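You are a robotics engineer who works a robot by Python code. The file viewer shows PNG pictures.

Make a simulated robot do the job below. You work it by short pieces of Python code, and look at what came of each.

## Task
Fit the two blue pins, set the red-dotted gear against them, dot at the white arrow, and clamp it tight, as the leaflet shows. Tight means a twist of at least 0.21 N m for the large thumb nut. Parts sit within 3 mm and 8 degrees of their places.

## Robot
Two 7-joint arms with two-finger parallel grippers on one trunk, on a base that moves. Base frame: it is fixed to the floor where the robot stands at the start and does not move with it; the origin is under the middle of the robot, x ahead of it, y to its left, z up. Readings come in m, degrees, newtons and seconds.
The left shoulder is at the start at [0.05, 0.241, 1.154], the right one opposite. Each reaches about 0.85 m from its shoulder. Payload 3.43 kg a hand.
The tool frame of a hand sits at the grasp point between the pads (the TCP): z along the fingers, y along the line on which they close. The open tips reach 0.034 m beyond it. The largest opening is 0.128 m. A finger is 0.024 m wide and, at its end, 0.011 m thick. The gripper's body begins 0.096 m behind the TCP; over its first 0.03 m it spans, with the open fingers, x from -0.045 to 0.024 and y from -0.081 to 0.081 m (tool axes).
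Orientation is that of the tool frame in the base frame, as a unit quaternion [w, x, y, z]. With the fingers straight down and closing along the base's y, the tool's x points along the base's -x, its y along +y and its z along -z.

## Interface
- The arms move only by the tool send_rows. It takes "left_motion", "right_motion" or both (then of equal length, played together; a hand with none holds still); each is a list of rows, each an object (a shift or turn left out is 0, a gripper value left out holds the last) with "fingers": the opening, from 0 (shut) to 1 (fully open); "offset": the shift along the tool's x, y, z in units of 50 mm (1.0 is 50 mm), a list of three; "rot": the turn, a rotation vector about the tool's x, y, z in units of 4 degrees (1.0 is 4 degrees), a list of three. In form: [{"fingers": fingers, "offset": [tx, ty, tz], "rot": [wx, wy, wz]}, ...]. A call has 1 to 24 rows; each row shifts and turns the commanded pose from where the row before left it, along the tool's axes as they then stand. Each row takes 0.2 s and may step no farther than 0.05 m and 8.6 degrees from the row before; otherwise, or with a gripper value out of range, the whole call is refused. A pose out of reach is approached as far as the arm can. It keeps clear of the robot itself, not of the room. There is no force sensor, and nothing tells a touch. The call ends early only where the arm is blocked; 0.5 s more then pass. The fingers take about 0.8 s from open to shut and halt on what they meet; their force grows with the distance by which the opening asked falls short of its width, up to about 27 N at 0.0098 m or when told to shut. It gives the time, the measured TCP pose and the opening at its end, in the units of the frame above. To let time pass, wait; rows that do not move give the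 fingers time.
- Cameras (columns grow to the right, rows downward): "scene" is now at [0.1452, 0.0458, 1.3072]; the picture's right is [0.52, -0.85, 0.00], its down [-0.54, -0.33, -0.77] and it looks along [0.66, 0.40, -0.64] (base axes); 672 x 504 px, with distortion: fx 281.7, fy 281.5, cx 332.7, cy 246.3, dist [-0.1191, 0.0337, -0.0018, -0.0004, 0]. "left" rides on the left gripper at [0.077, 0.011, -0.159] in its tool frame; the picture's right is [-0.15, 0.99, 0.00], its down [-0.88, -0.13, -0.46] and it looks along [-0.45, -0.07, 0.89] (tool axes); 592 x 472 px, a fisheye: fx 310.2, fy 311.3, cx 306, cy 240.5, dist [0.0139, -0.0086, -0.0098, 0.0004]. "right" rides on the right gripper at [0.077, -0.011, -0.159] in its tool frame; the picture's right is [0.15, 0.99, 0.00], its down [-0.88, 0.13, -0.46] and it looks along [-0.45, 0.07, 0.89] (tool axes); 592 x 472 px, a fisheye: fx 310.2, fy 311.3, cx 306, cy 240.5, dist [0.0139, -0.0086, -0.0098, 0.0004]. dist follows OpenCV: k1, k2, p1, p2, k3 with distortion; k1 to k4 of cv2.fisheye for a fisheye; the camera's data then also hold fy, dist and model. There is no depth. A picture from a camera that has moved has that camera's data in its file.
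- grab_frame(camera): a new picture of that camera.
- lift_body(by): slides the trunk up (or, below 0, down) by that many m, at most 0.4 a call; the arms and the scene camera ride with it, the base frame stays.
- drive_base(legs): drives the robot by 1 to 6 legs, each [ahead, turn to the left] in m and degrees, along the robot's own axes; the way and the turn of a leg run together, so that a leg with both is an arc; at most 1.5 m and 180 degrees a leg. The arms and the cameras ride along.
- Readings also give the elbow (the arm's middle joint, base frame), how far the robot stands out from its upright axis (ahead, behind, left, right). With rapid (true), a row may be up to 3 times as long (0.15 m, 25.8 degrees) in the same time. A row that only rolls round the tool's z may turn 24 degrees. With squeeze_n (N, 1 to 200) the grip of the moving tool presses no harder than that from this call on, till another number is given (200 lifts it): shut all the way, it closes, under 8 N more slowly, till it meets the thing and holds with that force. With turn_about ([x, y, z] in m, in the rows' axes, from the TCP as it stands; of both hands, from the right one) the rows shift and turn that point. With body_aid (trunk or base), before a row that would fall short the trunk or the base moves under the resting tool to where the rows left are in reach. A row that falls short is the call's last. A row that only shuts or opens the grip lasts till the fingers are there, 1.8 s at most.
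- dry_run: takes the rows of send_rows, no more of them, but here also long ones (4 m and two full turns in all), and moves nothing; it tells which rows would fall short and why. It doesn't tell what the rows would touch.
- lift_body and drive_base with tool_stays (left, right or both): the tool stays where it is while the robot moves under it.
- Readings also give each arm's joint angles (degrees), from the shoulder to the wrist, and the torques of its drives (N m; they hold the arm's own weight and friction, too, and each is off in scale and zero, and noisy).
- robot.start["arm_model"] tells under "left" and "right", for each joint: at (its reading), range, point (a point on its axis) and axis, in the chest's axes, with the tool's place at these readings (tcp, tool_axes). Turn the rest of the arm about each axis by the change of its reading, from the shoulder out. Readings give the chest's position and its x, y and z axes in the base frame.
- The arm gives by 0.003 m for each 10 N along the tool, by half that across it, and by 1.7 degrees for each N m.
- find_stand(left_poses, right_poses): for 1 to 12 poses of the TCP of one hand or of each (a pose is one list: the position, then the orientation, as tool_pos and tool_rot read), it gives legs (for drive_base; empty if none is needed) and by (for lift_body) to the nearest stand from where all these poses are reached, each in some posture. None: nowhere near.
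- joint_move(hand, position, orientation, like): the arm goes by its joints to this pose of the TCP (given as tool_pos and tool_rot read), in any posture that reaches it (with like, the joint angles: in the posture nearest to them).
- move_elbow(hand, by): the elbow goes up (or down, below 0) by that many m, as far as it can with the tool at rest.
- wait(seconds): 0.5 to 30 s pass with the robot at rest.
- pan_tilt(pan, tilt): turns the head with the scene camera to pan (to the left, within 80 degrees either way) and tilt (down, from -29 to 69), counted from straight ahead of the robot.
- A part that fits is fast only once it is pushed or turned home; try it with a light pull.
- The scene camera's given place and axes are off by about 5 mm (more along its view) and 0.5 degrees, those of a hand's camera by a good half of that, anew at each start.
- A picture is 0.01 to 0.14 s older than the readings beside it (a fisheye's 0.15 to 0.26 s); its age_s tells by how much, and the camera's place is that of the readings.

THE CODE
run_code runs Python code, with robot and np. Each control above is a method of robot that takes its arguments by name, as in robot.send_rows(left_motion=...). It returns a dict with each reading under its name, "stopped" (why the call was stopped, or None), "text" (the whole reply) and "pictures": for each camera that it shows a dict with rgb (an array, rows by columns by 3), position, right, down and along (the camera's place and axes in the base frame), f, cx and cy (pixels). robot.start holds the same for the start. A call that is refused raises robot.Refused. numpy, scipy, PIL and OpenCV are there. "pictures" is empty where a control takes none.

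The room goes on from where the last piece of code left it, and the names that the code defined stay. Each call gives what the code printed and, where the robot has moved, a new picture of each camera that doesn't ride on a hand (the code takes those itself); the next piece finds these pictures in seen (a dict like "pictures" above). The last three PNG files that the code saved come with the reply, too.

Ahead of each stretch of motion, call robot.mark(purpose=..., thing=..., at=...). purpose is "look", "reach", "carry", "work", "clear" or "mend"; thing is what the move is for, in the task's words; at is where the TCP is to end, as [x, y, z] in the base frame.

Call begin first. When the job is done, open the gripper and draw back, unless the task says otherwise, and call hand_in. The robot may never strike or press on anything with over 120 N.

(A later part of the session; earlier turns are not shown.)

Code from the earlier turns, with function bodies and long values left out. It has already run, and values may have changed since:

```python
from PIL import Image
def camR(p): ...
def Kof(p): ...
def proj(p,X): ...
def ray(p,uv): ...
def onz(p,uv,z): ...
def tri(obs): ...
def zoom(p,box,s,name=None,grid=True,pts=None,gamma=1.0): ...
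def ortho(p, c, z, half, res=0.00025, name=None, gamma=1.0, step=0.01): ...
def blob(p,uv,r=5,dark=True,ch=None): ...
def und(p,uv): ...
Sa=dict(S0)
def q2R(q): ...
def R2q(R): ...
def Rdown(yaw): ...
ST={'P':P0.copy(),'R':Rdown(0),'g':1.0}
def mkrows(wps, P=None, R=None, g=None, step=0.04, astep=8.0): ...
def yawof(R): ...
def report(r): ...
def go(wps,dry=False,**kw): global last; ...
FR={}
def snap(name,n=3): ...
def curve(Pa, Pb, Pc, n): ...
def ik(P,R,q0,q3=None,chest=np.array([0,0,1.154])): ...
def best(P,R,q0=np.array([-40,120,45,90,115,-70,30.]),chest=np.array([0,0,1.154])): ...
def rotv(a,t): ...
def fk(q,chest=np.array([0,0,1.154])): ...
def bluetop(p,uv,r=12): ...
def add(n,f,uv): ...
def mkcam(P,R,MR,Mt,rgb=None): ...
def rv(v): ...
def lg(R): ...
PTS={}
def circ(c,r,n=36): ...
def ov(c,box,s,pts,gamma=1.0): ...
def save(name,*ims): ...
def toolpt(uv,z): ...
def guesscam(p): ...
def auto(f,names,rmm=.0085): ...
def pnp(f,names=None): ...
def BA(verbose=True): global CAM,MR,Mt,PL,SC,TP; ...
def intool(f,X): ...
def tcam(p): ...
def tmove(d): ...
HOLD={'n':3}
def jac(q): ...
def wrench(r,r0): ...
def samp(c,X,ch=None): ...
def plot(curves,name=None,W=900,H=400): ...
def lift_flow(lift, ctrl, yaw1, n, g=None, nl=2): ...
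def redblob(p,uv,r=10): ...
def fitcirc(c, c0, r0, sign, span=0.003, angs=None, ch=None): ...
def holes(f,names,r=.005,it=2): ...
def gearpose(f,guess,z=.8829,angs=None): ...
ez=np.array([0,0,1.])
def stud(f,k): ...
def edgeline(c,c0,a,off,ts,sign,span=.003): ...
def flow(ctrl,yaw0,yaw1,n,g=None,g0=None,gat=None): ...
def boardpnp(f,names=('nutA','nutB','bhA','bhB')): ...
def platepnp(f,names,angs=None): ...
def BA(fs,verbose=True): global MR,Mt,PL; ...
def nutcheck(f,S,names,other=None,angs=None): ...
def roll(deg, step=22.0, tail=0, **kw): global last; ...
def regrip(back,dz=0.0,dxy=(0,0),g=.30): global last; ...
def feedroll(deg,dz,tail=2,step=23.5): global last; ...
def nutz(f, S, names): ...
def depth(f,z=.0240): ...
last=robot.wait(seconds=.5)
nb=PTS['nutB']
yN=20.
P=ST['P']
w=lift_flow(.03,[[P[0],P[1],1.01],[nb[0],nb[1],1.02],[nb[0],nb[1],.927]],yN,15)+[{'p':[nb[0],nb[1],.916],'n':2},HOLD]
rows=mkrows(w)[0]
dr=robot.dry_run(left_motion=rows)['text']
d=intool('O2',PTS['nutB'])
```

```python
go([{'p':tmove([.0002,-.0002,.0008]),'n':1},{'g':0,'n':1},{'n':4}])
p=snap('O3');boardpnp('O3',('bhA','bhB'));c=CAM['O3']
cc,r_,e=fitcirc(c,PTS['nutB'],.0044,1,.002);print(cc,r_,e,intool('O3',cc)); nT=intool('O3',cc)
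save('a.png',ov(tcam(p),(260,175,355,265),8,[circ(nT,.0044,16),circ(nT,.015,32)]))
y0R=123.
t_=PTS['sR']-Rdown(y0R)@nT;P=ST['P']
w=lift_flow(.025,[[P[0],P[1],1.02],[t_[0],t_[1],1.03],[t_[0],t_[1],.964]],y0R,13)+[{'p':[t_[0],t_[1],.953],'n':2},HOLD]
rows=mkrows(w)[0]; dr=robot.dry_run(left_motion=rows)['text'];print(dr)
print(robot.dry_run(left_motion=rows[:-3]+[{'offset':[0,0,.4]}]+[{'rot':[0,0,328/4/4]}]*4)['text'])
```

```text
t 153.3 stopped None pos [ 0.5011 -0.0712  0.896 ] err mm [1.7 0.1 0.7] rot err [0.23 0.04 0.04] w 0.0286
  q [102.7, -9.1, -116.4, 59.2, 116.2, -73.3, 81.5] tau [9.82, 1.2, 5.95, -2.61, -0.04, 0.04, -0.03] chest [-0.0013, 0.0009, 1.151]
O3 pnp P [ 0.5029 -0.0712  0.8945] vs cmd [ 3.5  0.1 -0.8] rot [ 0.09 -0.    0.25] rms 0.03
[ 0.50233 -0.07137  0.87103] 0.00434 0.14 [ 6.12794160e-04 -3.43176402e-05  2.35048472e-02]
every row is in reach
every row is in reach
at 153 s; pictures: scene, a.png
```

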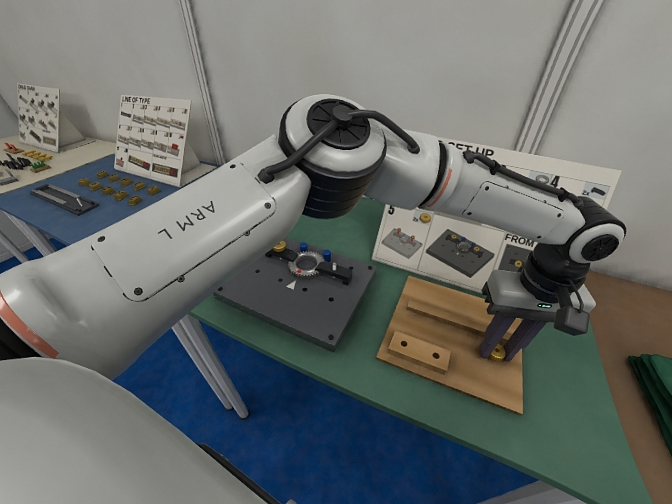

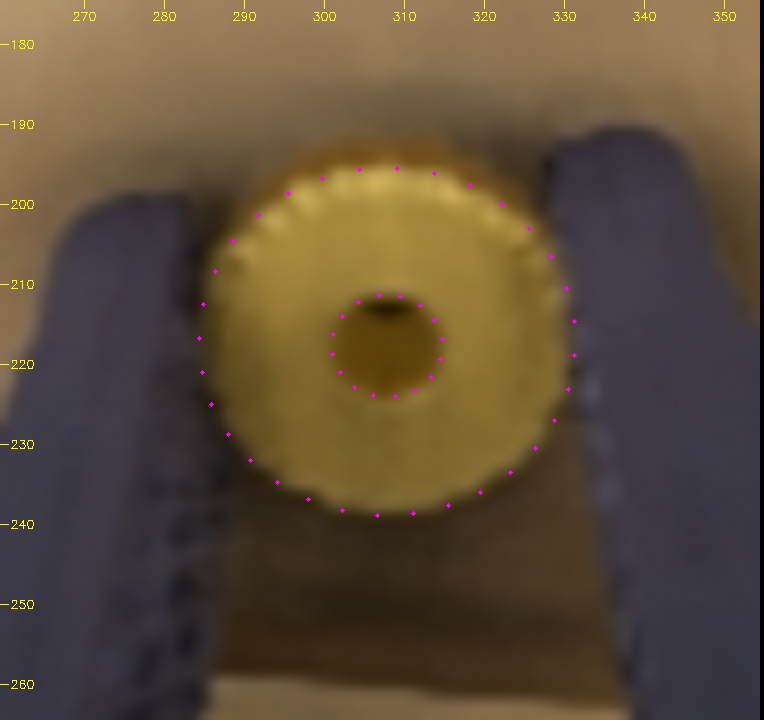

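```python
nT=np.array([.0003,0,.0239])
robot.mark(purpose='carry',thing='second thumb nut',at=[t_[0],t_[1],.94])
go(w); p=snap('O4'); zoom(p,(100,0,520,330),3,'a.png',gamma=.8)
```

```text
t 157.4 stopped None pos [0.5119 0.2645 0.9532] err mm [0.1 0.6 0.2] rot err [0.05 0.1  0.03] w 0.0286
  q [120.6, 39.3, -130.0, 88.6, 114.9, -72.8, 160.2] tau [9.13, -1.9, 7.57, -2.54, -0.05, 0.01, -0.01] chest [0.0002, -0.0002, 1.1543]
at 157 s; pictures: scene, a.png
```

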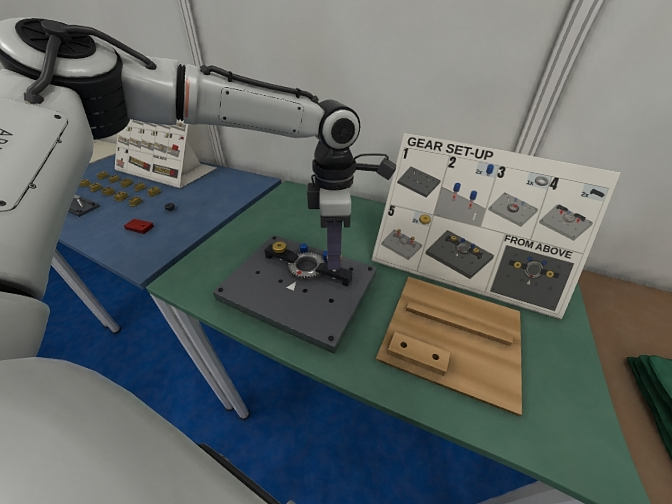

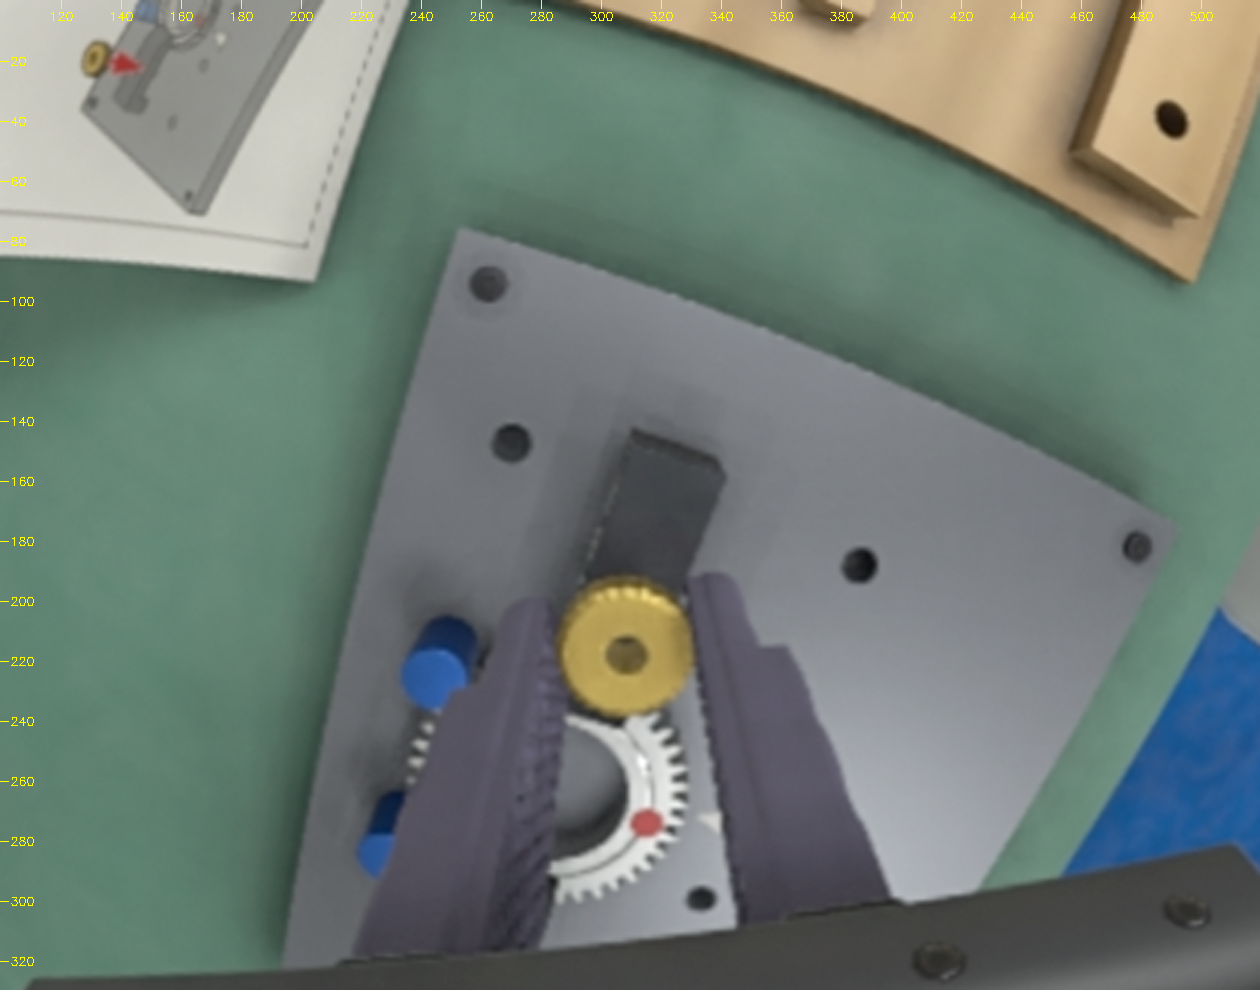

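```python
def rpnp(f):
    holes(f,['h4','n4','n2','cNR']);c=CAM[f];add('dot',f,redblob(c,proj(c,PTS['dot']),9))
    cc,r_,e=fitcirc(c,PTS['bhA'],.0057,1,.0025);add('bhA',f,proj(c,cc)); return pnp(f)
rpnp('O4');print(fitcirc(tcam(p),nT,.0044,1,.002))
d=intool('O4',PTS['sR'])-nT;print(d)
```

```text
{'h4': (0.00517, 0.15), 'n4': (0.00518, 0.17), 'n2': (0.00493, 0.27)}
O4 pnp P [0.5124 0.2651 0.9537] vs cmd [0.5 1.2 0.7] rot [ 0.14 -0.08 -0.  ] rms 0.11
O4 pnp P [0.5125 0.2652 0.9537] vs cmd [0.6 1.3 0.7] rot [ 0.08 -0.05  0.05] rms 0.12
(array([0.00026, 0.00015, 0.0239 ]), np.float64(0.00442), np.float64(0.12))
[0.00110228 0.00124966 0.02088964]
at 157 s; pictures: none, as the robot has not moved
```

```python
freeO=last
robot.mark(purpose='work',thing='second thumb nut',at=[.512,.263,.935])
go([{'p':tmove([d[0]*.75,d[1]*.75,.003]),'n':2},HOLD])
p=snap('O5');rpnp('O5');d=intool('O5',PTS['sR'])-nT;print(d)
```

```text
t 158.5 stopped None pos [0.5122 0.2629 0.9503] err mm [0.7 0.2 0.3] rot err [0.05 0.1  0.03] w 0.0286
  q [120.3, 39.1, -130.0, 88.8, 114.7, -72.4, 160.6] tau [8.88, -2.34, 7.44, -2.49, -0.07, 0.04, -0.05] chest [0.0001, -0.0002, 1.1543]
{'h4': (0.00517, 0.2), 'n4': (0.00515, 0.14), 'n2': (0.00489, 0.27)}
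O5 pnp P [0.512  0.2628 0.9507] vs cmd [0.5 0.1 0.7] rot [ 0.22 -0.01 -0.1 ] rms 0.09
O5 pnp P [0.5122 0.2629 0.9508] vs cmd [0.6 0.2 0.8] rot [ 0.17  0.07 -0.04] rms 0.11
[-0.00057597 -0.00030882  0.01795111]
at 159 s; pictures: scene
```

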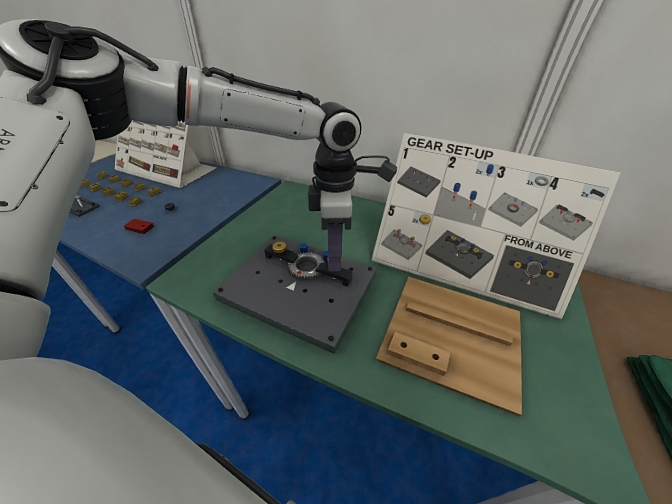

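```python
go([{'p':tmove([-.0003,-.00015,.0065]),'n':3}]);F=wrench(last,freeO);print(F)
if F[2]>-3.5:
    go([{'p':tmove([0,0,.0058]),'n':3},HOLD]);print(wrench(last,freeO))
p=snap('O6');p['contact']=True;rpnp('O6');print(intool('O6',PTS['sR'])-nT,fitcirc(tcam(p),nT,.0044,1,.002))
print(robot.dry_run(left_motion=[{'rot':[0,0,324/14/4]}]*14)['text'])
```

```text
t 159.4 stopped None pos [0.5133 0.2641 0.9439] err mm [1.8 1.1 0.4] rot err [0.11 0.2  0.03] w 0.0283
  q [119.5, 39.1, -130.1, 88.8, 114.2, -71.8, 160.6] tau [8.57, -2.25, 7.96, -2.92, -0.15, 0.23, -0.04] chest [0.0003, -0.0001, 1.1542]
[ 1.1 -0.3  0.1]
t 160.7 stopped None pos [0.512  0.2635 0.939 ] err mm [0.5 0.5 1.3] rot err [-0.05  0.16 -0.13] w 0.0283
  q [118.3, 39.7, -128.8, 88.8, 113.2, -72.2, 160.9] tau [8.16, -2.17, 6.45, -3.19, -0.55, 0.31, -0.03] chest [-0.0002, -0.0009, 1.1541]
[ 2.4  1.1 -3.6]
{'h4': (0.00514, 0.14), 'n4': (0.00503, 0.17), 'n2': (0.00529, 0.15)}
O6 pnp P [0.5113 0.2641 0.94  ] vs cmd [-0.1  1.1  2.3] rot [-0.14 -0.02 -0.06] rms 0.12
O6 pnp P [0.5116 0.2641 0.9399] vs cmd [0.2 1.1 2.2] rot [-0.11  0.14  0.01] rms 0.16
[ 0.00062546 -0.00016395  0.00705597] (array([0.00019, 0.00025, 0.0239 ]), np.float64(0.00441), np.float64(0.15))
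every row is in reach
at 161 s; pictures: scene
```

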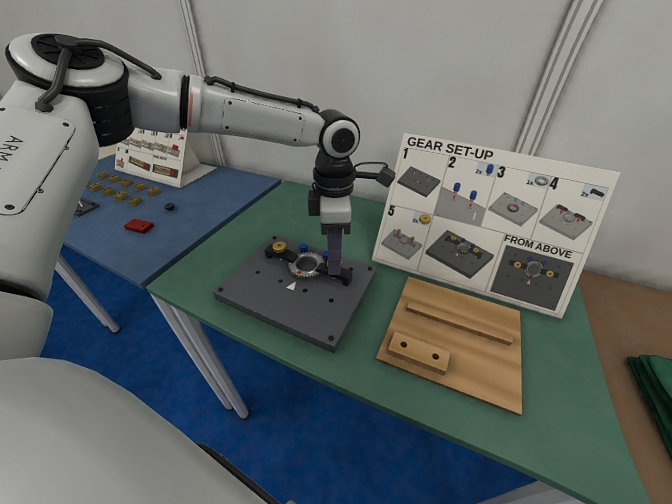

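```python
feedroll(324,.001,tail=2);print(wrench(last,freeO),yawof(ST['R']))
p=snap('O7');depth('O7');zoom(p,(100,0,520,330),3,'a.png',gamma=.8);
```

```text
t 164.3 stopped None pos [0.5111 0.2631 0.938 ] err mm [-0.4  0.1  1.3] rot err [0.18 0.32 0.38] w 0.0283
  q [101.7, 45.4, -103.6, 88.7, 98.5, -85.4, -158.8] tau [8.18, -2.16, 8.69, -2.03, -0.55, 0.6, -0.05] chest [-0.0019, -0.0004, 1.1551]
[ 2.7 -0.9 -0.2] 159.0
O7 [-8.0e-05  5.0e-05  2.4e-02] 0.00452 [ 0.00163 -0.00011  0.024  ] 0.00325 0.08 far gap mm 2.98 depth mm 3.59
at 164 s; pictures: scene, a.png
```

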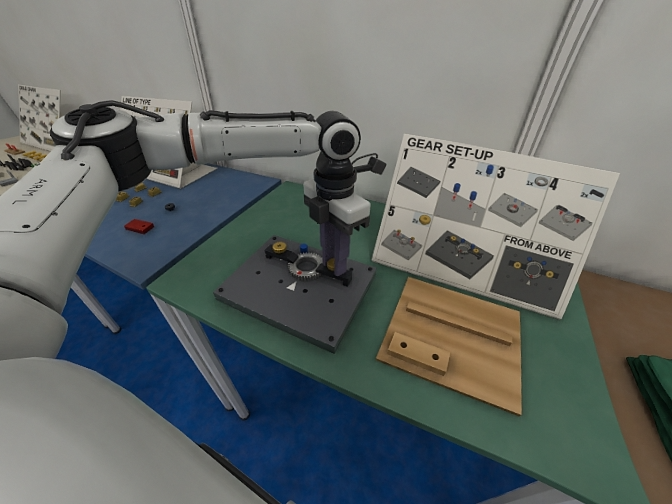

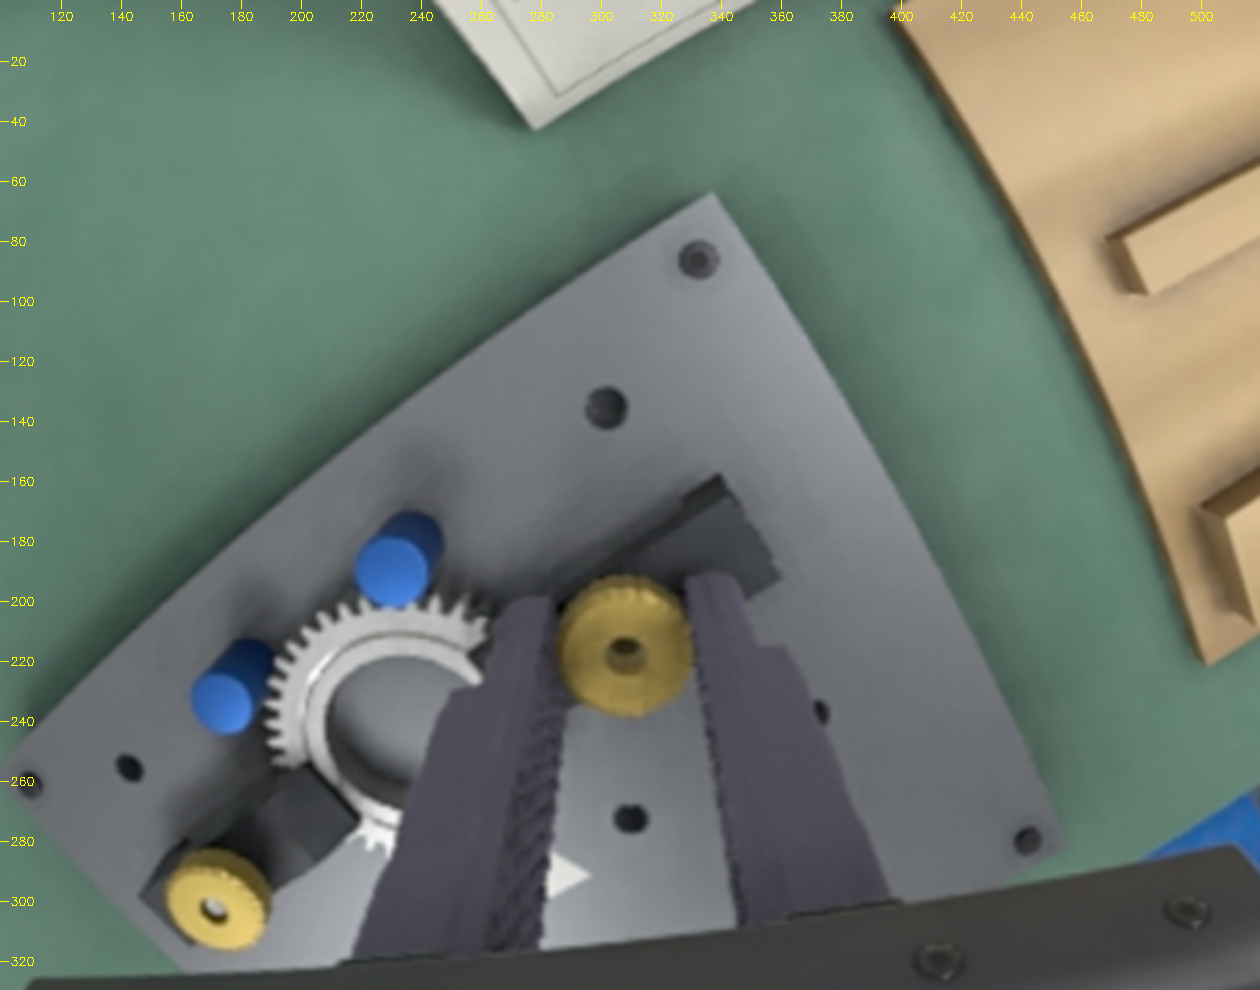

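```python
p['contact']=True;holes('O7',['h4','h1','n3','cNR','cFL']);print(intool('O7',PTS['sR'])-nT)
regrip(326,dz=-.0003,dxy=(.0004,.0002))
r=feedroll(330,.001,tail=0);print(wrench(last,freeO))
if abs(r['left_joint torques'][6]+.03)<.13:
    regrip(330,dz=0)
    r=feedroll(330,.001,tail=2);print(wrench(last,freeO))
p=snap('O8');depth('O8')
p['contact']=True;holes('O8',['h4','h1','n3','cNR','cFL']);print(intool('O8',PTS['sR']))
save('a.png',*[zoom(FR[f],(283,190,333,243),7,gamma=.7) for f in('O7','O8','N12')])
```

```text
{'h4': (0.0051, 0.16), 'h1': (0.00492, 0.22), 'n3': (0.00498, 0.21)}
O7 pnp P [0.5115 0.2631 0.9385] vs cmd [0.  0.1 1.8] rot [0.39 0.41 0.61] rms 0.06
[ 0.00053892 -0.0003439   0.0056751 ]
t 168.9 stopped None pos [0.513  0.2625 0.9376] err mm [ 1.1 -0.7  0.6] rot err [-0.04  0.41  0.33] w 0.0287
  q [115.2, 40.8, -124.3, 88.3, 110.4, -74.7, 164.2] tau [8.8, -1.33, 7.36, -2.97, -0.58, 0.21, -0.06] chest [-0.0011, 0.0001, 1.1533]
t 172.6 stopped None pos [0.513  0.2634 0.9353] err mm [ 1.1  0.2 -0.7] rot err [ 0.05  0.22 -0.18] w 0.0286
  q [102.0, 45.3, -104.1, 88.6, 98.7, -85.0, -163.1] tau [9.43, -0.68, 9.77, -2.0, -0.59, 0.19, -0.08] chest [-0.0009, 0.0002, 1.1532]
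[1.5 0.3 4.1]
t 177.2 stopped None pos [0.5126 0.2629 0.9363] err mm [ 0.7 -0.3  0.3] rot err [-0.15  0.21  0.13] w 0.0286
  q [114.9, 41.4, -123.8, 88.9, 109.7, -74.5, 164.3] tau [8.67, -1.09, 7.6, -3.11, -0.56, 0.13, -0.04] chest [-0.0014, -0.0004, 1.1543]
t 180.9 stopped None pos [0.5121 0.2642 0.9353] err mm [0.2 1.  0.3] rot err [-0.17  0.27  0.04] w 0.0285
  q [101.2, 45.6, -103.7, 88.9, 98.1, -84.7, -163.0] tau [8.71, -0.68, 8.22, -2.49, -0.57, -0.02, -0.05] chest [-0.0002, 0.0003, 1.1556]
[1.  1.3 1.1]
O8 [-8.7e-04 -1.0e-05  2.4e-02] 0.00452 [7.9e-04 6.0e-05 2.4e-02] 0.0027 0.06 far gap mm 3.48 depth mm 4.73
{'h4': (0.00516, 0.14), 'h1': (0.00498, 0.23), 'n3': (0.00494, 0.2)}
O8 pnp P [0.5119 0.2632 0.9349] vs cmd [ 0.1  0.  -0.1] rot [0.27 0.28 1.13] rms 0.14
[ 0.00037236 -0.00017194  0.02591355]
at 181 s; pictures: scene, a.png
```

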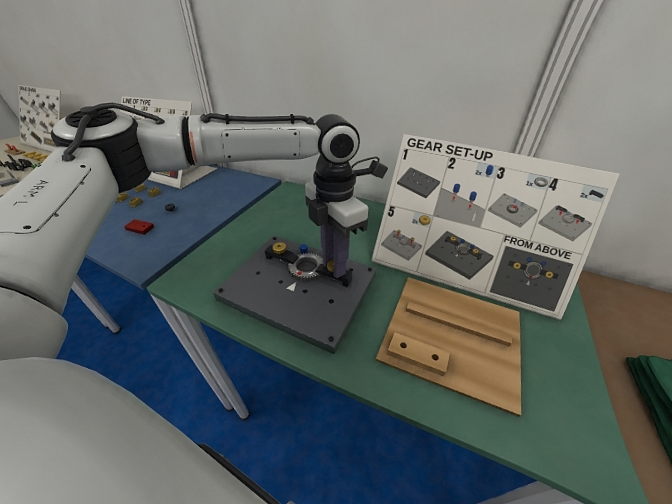

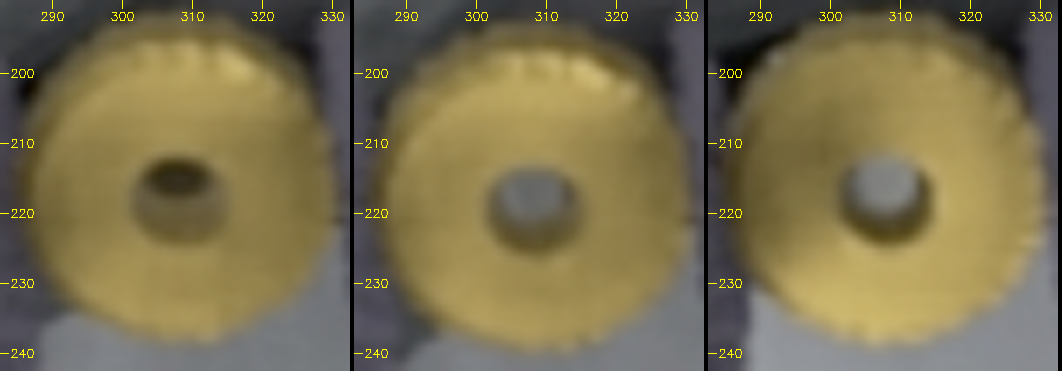

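```python
regrip(330,dz=-.0003)
r=feedroll(330,.001,tail=0);print(wrench(last,freeO))
if abs(r['left_joint torques'][6]+.03)<.13:
    regrip(330,dz=-.0003)
    r=feedroll(211,.0007,tail=0);print(wrench(last,freeO))
p=snap('O9');depth('O9');print(yawof(ST['R']))
save('a.png',*[zoom(FR[f],(283,190,333,243),7,gamma=.7) for f in('O8','O9','N14')])
```

```text
t 185.7 stopped None pos [0.5122 0.2623 0.9367] err mm [ 0.3 -0.9  1.4] rot err [0.21 0.15 0.13] w 0.0285
  q [113.9, 41.5, -122.6, 88.8, 108.7, -75.2, 164.8] tau [9.33, -1.59, 7.42, -2.36, -0.5, 0.24, 0.03] chest [-0.001, -0.0005, 1.1551]
t 189.4 stopped None pos [0.5123 0.2623 0.9346] err mm [ 0.4 -0.9  0.3] rot err [ 0.11 -0.02  0.29] w 0.0285
  q [100.9, 45.7, -103.0, 89.1, 97.6, -85.0, -162.5] tau [8.5, -0.85, 7.92, -1.87, -0.79, 0.21, -0.05] chest [-0.0012, -0.0006, 1.155]
[ 2.   0.9 -0.8]
t 194.4 stopped None pos [0.512  0.2623 0.9349] err mm [ 0.1 -0.9  0.3] rot err [0.   0.   0.23] w 0.0285
  q [114.7, 41.4, -123.6, 89.0, 109.3, -74.4, 164.8] tau [8.8, -2.01, 7.59, -1.98, -0.3, 0.12, 0.0] chest [0.0009, 0.0001, 1.1533]
t 196.9 stopped None pos [0.511  0.2617 0.9344] err mm [-0.9 -1.5  0.5] rot err [-0.1   0.4   0.13] w 0.0287
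  q [105.2, 44.6, -109.3, 88.6, 101.4, -82.0, -44.6] tau [9.19, -1.4, 8.85, -2.8, -0.78, 0.53, -0.19] chest [0.0005, 0.0, 1.1528]
[3.3 0.3 1. ]
O9 [ 9.0e-05 -7.0e-05  2.4e-02] 0.00453 [ 1.12e-03 -6.00e-05  2.40e-02] 0.00291 0.13 far gap mm 2.65 depth mm 2.84
-85.99999999999997
at 197 s; pictures: scene, a.png
```

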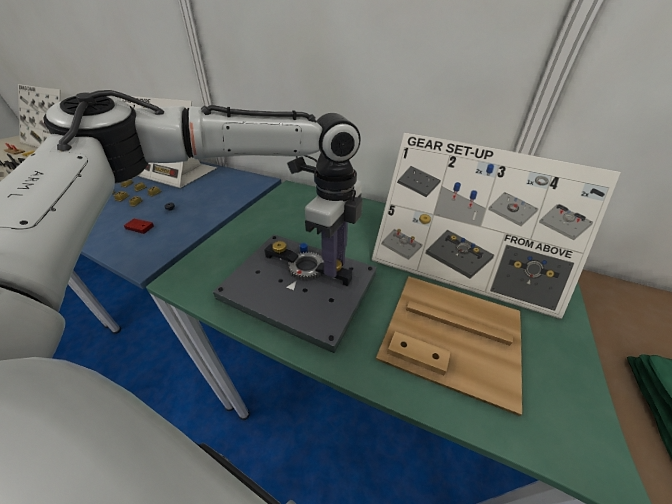

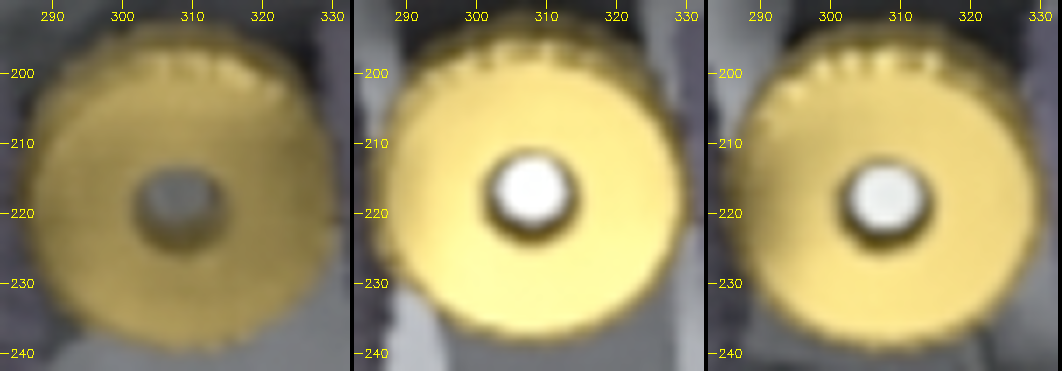

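```python
r=feedroll(16,0,tail=0,step=8)
for k in range(8):
    if r['left_joint torques'][6]<-.33: break
    r=feedroll(3,0,tail=0)
print(yawof(ST['R']))
```

```text
t 197.6 stopped None pos [0.5109 0.262  0.9344] err mm [-1.  -1.2  0.5] rot err [0.14 0.56 0.23] w 0.0294
  q [104.1, 44.7, -107.7, 88.4, 100.5, -83.1, -60.2] tau [8.39, -1.89, 8.86, -2.11, -0.57, 0.46, -0.21] chest [0.0006, 0.0001, 1.1529]
t 198.1 stopped None pos [0.5109 0.2621 0.9344] err mm [-1.  -1.1  0.5] rot err [0.04 0.32 0.3 ] w 0.0293
  q [103.9, 44.9, -107.4, 88.6, 100.2, -83.1, -63.1] tau [8.77, -1.9, 8.91, -2.17, -0.56, 0.56, -0.15] chest [0.0005, 0.0002, 1.1529]
t 198.6 stopped None pos [0.511  0.2624 0.9352] err mm [-0.9 -0.8  1.3] rot err [0.   0.   0.18] w 0.0289
  q [103.7, 45.2, -107.1, 89.0, 99.9, -83.0, -66.0] tau [9.11, -1.36, 8.95, -1.88, -0.51, 0.52, -0.11] chest [0.0007, 0.0002, 1.1529]
t 199.1 stopped None pos [0.5112 0.2628 0.9352] err mm [-0.7 -0.4  1.3] rot err [0.03 0.16 0.06] w 0.0286
  q [103.5, 45.2, -106.8, 88.9, 99.8, -83.3, -69.1] tau [8.63, -1.77, 8.6, -1.76, -0.2, 0.14, -0.13] chest [0.0009, 0.0002, 1.1528]
t 200.2 stopped None pos [0.5111 0.2624 0.9353] err mm [-0.8 -0.8  1.4] rot err [0.13 0.22 0.17] w 0.0285
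  q [103.7, 45.0, -107.6, 88.9, 99.9, -82.7, -72.0] tau [9.35, -1.4, 9.68, -1.73, -0.23, 0.09, -0.07] chest [-0.0007, -0.0003, 1.1562]
t 200.7 stopped None pos [0.5112 0.2626 0.9354] err mm [-0.7 -0.6  1.5] rot err [0.02 0.41 0.85] w 0.0285
  q [103.6, 45.0, -107.3, 88.9, 99.9, -82.9, -74.4] tau [9.97, -1.86, 10.35, -1.99, -0.27, -0.13, -0.19] chest [-0.0005, -0.0003, 1.1561]
t 201.3 stopped None pos [0.5114 0.2629 0.9355] err mm [-0.5 -0.3  1.6] rot err [0.08 0.31 0.93] w 0.0285
  q [103.3, 45.0, -107.0, 88.7, 99.7, -83.1, -77.4] tau [9.72, -1.44, 9.87, -1.4, -0.3, 0.11, -0.32] chest [-0.0006, -0.0003, 1.1562]
t 201.7 stopped None pos [0.5119 0.264  0.9328] err mm [ 0.   0.8 -1.1] rot err [0.09 0.31 1.  ] w 0.0289
  q [103.1, 45.1, -106.7, 88.7, 99.6, -83.3, -80.3] tau [9.54, -1.25, 9.92, -1.38, -0.31, 0.12, -0.26] chest [-0.0007, -0.0003, 1.1562]
t 202.6 stopped None pos [0.512  0.2641 0.9329] err mm [ 0.1  0.9 -1. ] rot err [0.25 0.26 0.87] w 0.0289
  q [102.9, 45.1, -106.4, 88.7, 99.3, -83.4, -83.5] tau [7.71, -1.6, 7.98, -0.5, 0.19, 0.25, -0.15] chest [-0.0008, -0.0004, 1.1562]
-125.99999999999994
at 203 s; pictures: scene
```

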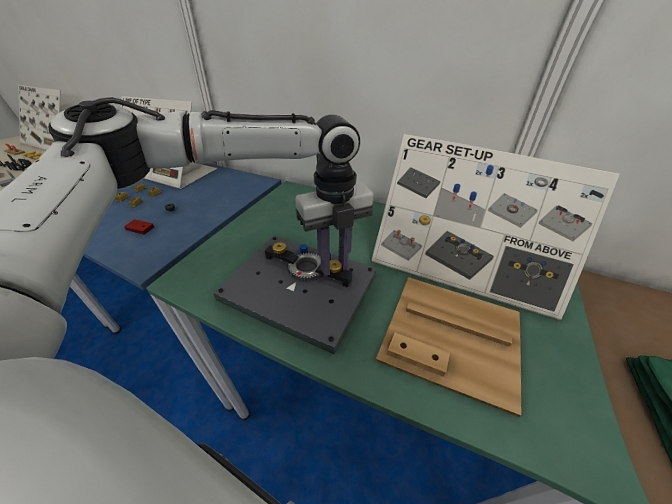

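```python
tg=[.47,.27,1.05]
robot.mark(purpose='clear',thing='second thumb nut',at=tg)
go([{'g':.35,'n':1}])
P=ST['P']
go(lift_flow(.035,[[P[0],P[1],1.02],tg],-90,6,g=1.0)+[HOLD])
p=snap('Z1'); zoom(p,(100,0,520,330),3,'a.png',gamma=.8)
holes('Z1',['n1','n2','n3','n4','h1','h4']); c=CAM['Z1']
ortho(c,(.506,.331),.8949,(.075,.125),.0002,'b.png',gamma=.7);
```

```text
t 203.4 stopped None pos [0.5117 0.263  0.9336] err mm [-0.2 -0.2 -0.3] rot err [0.15 0.21 0.26] w 0.0447
  q [102.8, 45.2, -106.4, 89.0, 99.2, -83.3, -83.7] tau [8.4, -0.98, 8.22, -1.48, -0.08, 0.1, -0.07] chest [-0.0008, -0.0004, 1.1561]
t 205.7 stopped None pos [0.4695 0.2698 1.0497] err mm [-0.5 -0.2 -0.3] rot err [0.16 0.   0.08] w 0.1278
  q [118.5, 49.2, -105.1, 94.9, 108.7, -95.4, -45.7] tau [7.06, -3.49, 7.97, -2.17, -0.09, 0.04, -0.06] chest [0.0001, 0.0001, 1.1527]
{'n1': (0.005, 0.19), 'n2': (0.00496, 0.25), 'n3': (0.005, 0.27), 'n4': (0.00483, 0.31), 'h1': (0.00511, 0.24), 'h4': (0.00488, 0.19)}
Z1 pnp P [0.471  0.2711 1.0503] vs cmd [1.  1.1 0.3] rot [-0.14  0.03  0.1 ] rms 0.12
at 206 s; pictures: scene, a.png, b.png
```

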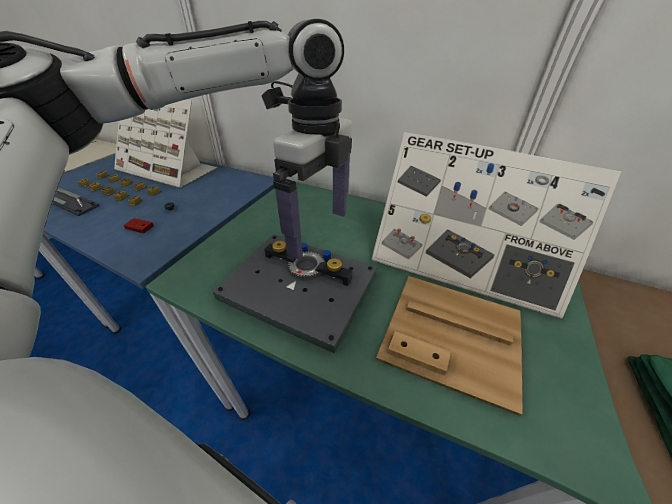

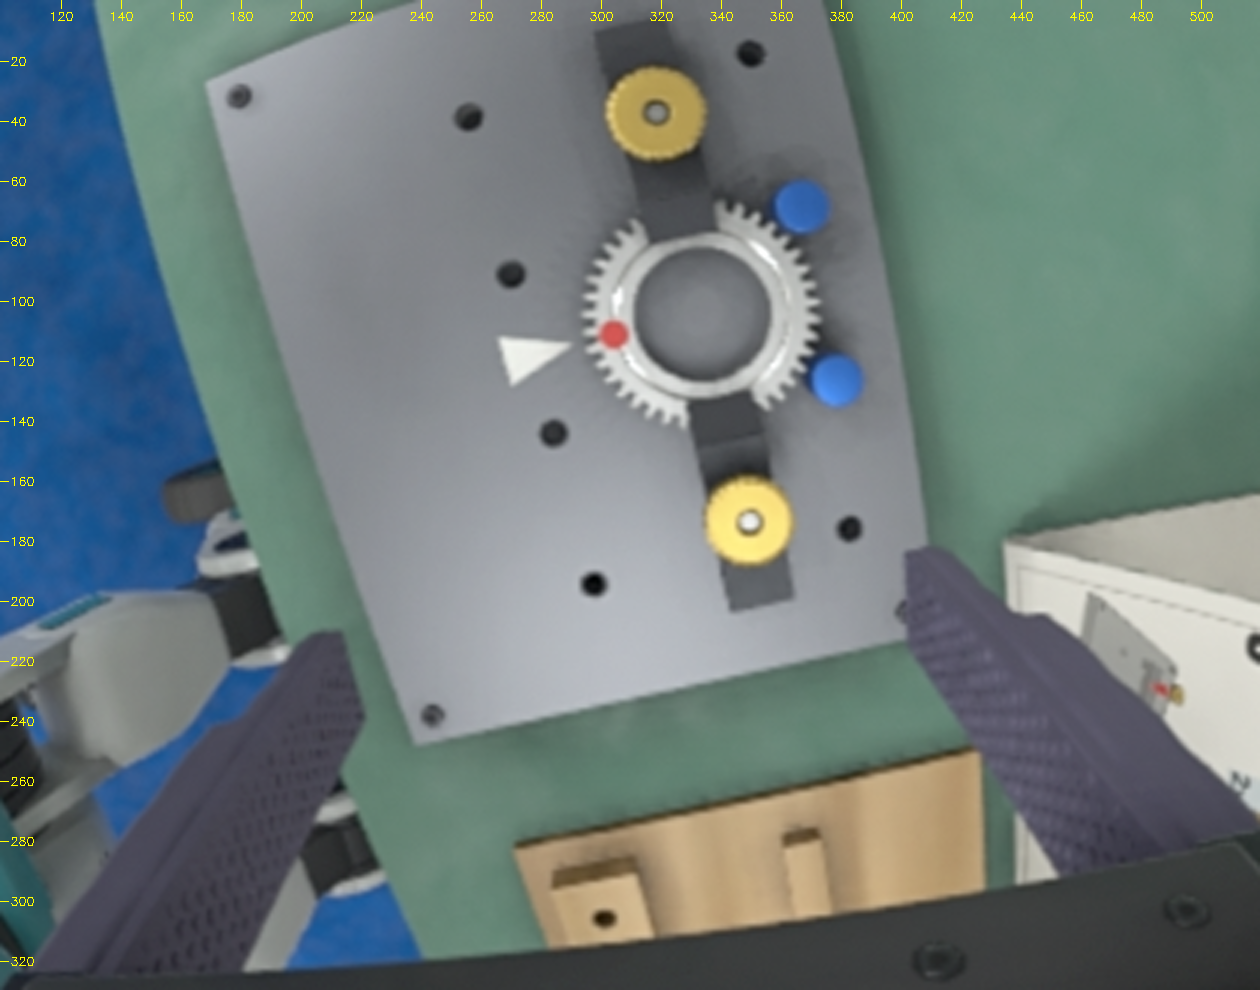

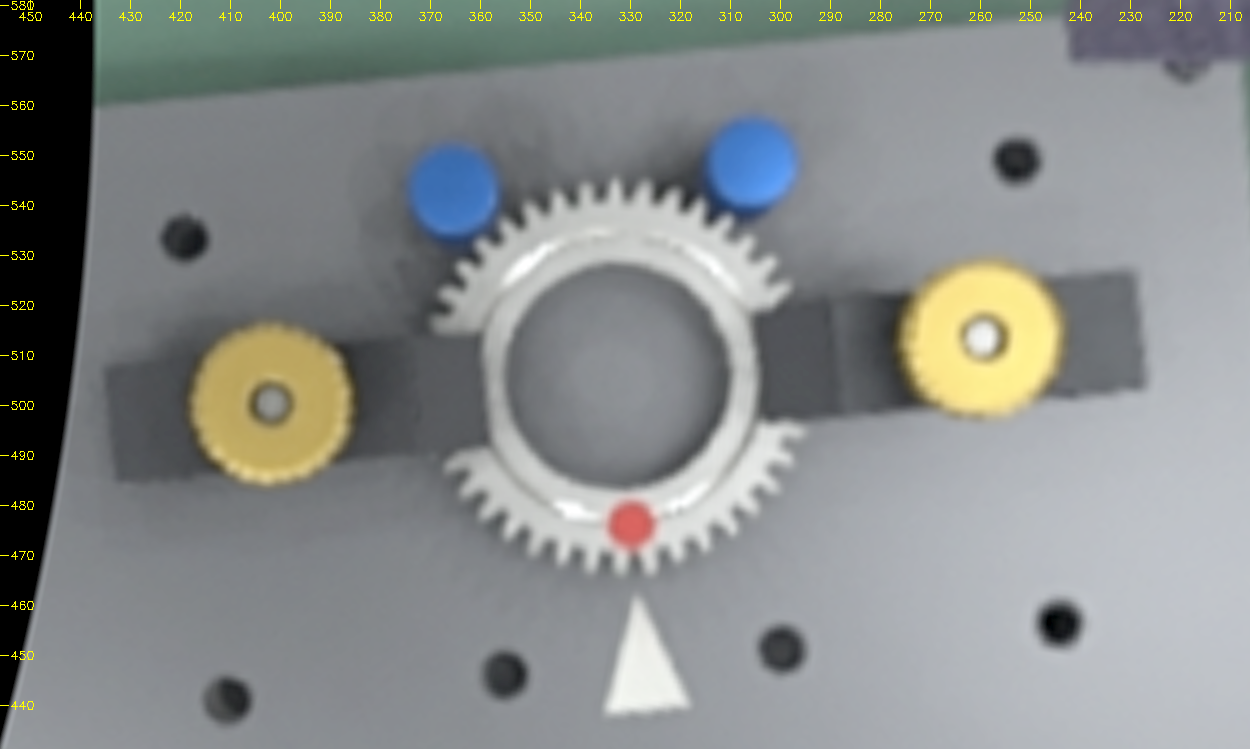

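```python
gearpose('Z1',PTS['gear'],z=.8831)
for n in('h2','h3'): print(n,((onz(c,bluetop(c,proj(c,PTS[n]+.0229*ez),13),PL[2]+.0229)-PTS[n])*1000).round(2))
for S,sg in(('sL',1),('sR',-1)):
    a=PL[3]+sg*np.pi/2; c0=[*PTS[S][:2],.8949]; ts=np.r_[np.linspace(-.022,-.018,5),np.linspace(.022,.032,8)]
    print(S,np.degrees(a).round(1),edgeline(c,c0,a,.012,ts,1),edgeline(c,c0,a,-.012,ts,-1))
    cc,r_,e=fitcirc(c,[*PTS[S][:2],.911],.0149,-1,.002);print('  nut at z=.911: off stud mm',((cc-PTS[S])[:2]*1000).round(2),r_)
Sn=robot.grab_frame(camera='scene')['pictures']['scene'];zoom(Sn,(245,225,365,300),9,'a.png',gamma=.7)
Image.fromarray(np.clip(np.abs(Sn['rgb'].astype(int)-Sa['rgb'])*3,0,255).astype(np.uint8)).save('b.png')
```

```text
gear [0.50683 0.33187 0.8831 ] 0.02367 0.15 dot angle rel -0.14 dot r 0.0311 rel to place mm 1.02 0.56
h2 [ 0.42  0.53 22.9 ]
h3 [ 0.13 -0.34 22.9 ]
sL 95.4 (np.float64(95.88), np.float64(11.95)) (np.float64(95.57), np.float64(-12.09))
  nut at z=.911: off stud mm [-0.31 -0.14] 0.01496
sR -84.6 (np.float64(-85.41), np.float64(12.32)) (np.float64(-85.01), np.float64(-12.46))
  nut at z=.911: off stud mm [-0.83  0.67] 0.01402
at 206 s; pictures: a.png, b.png
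```

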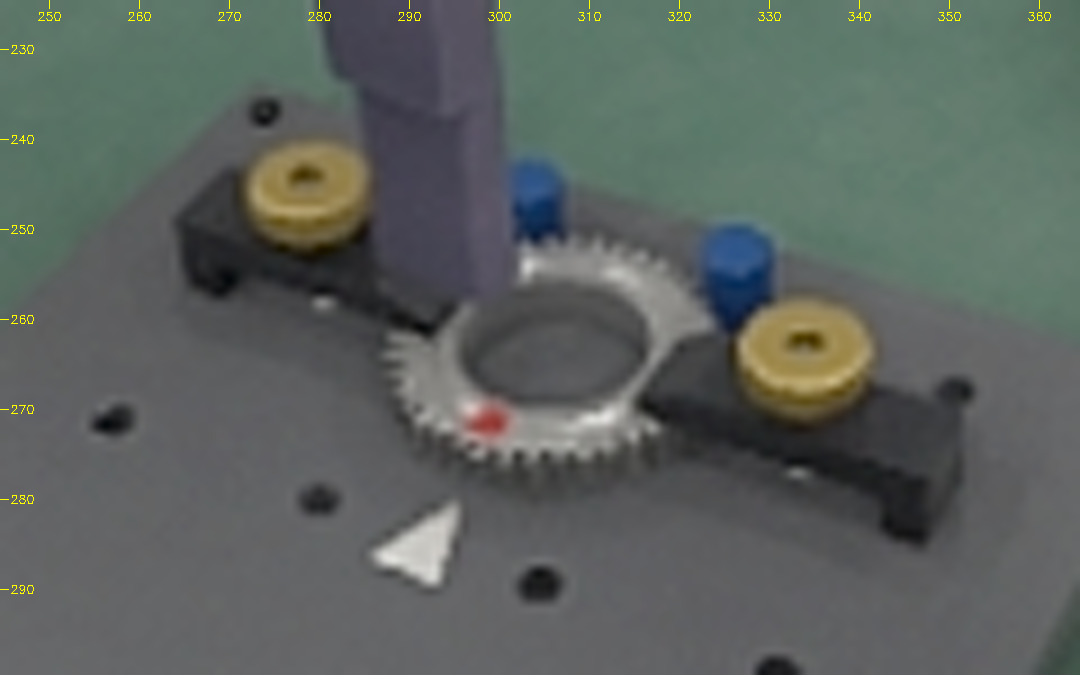

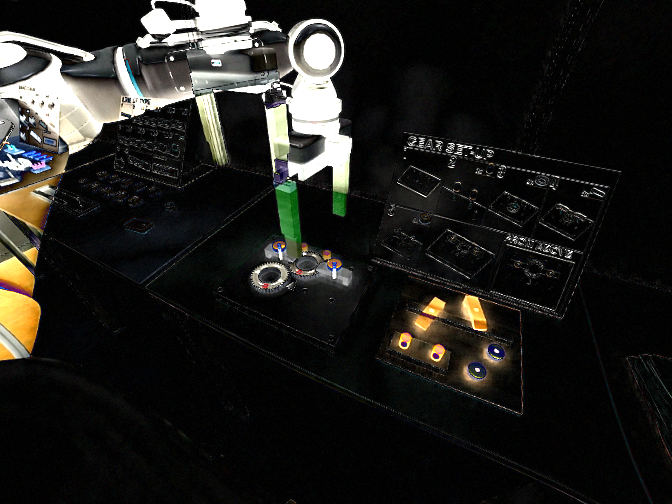

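Request:
hand_in()

```text
Handed in.
```

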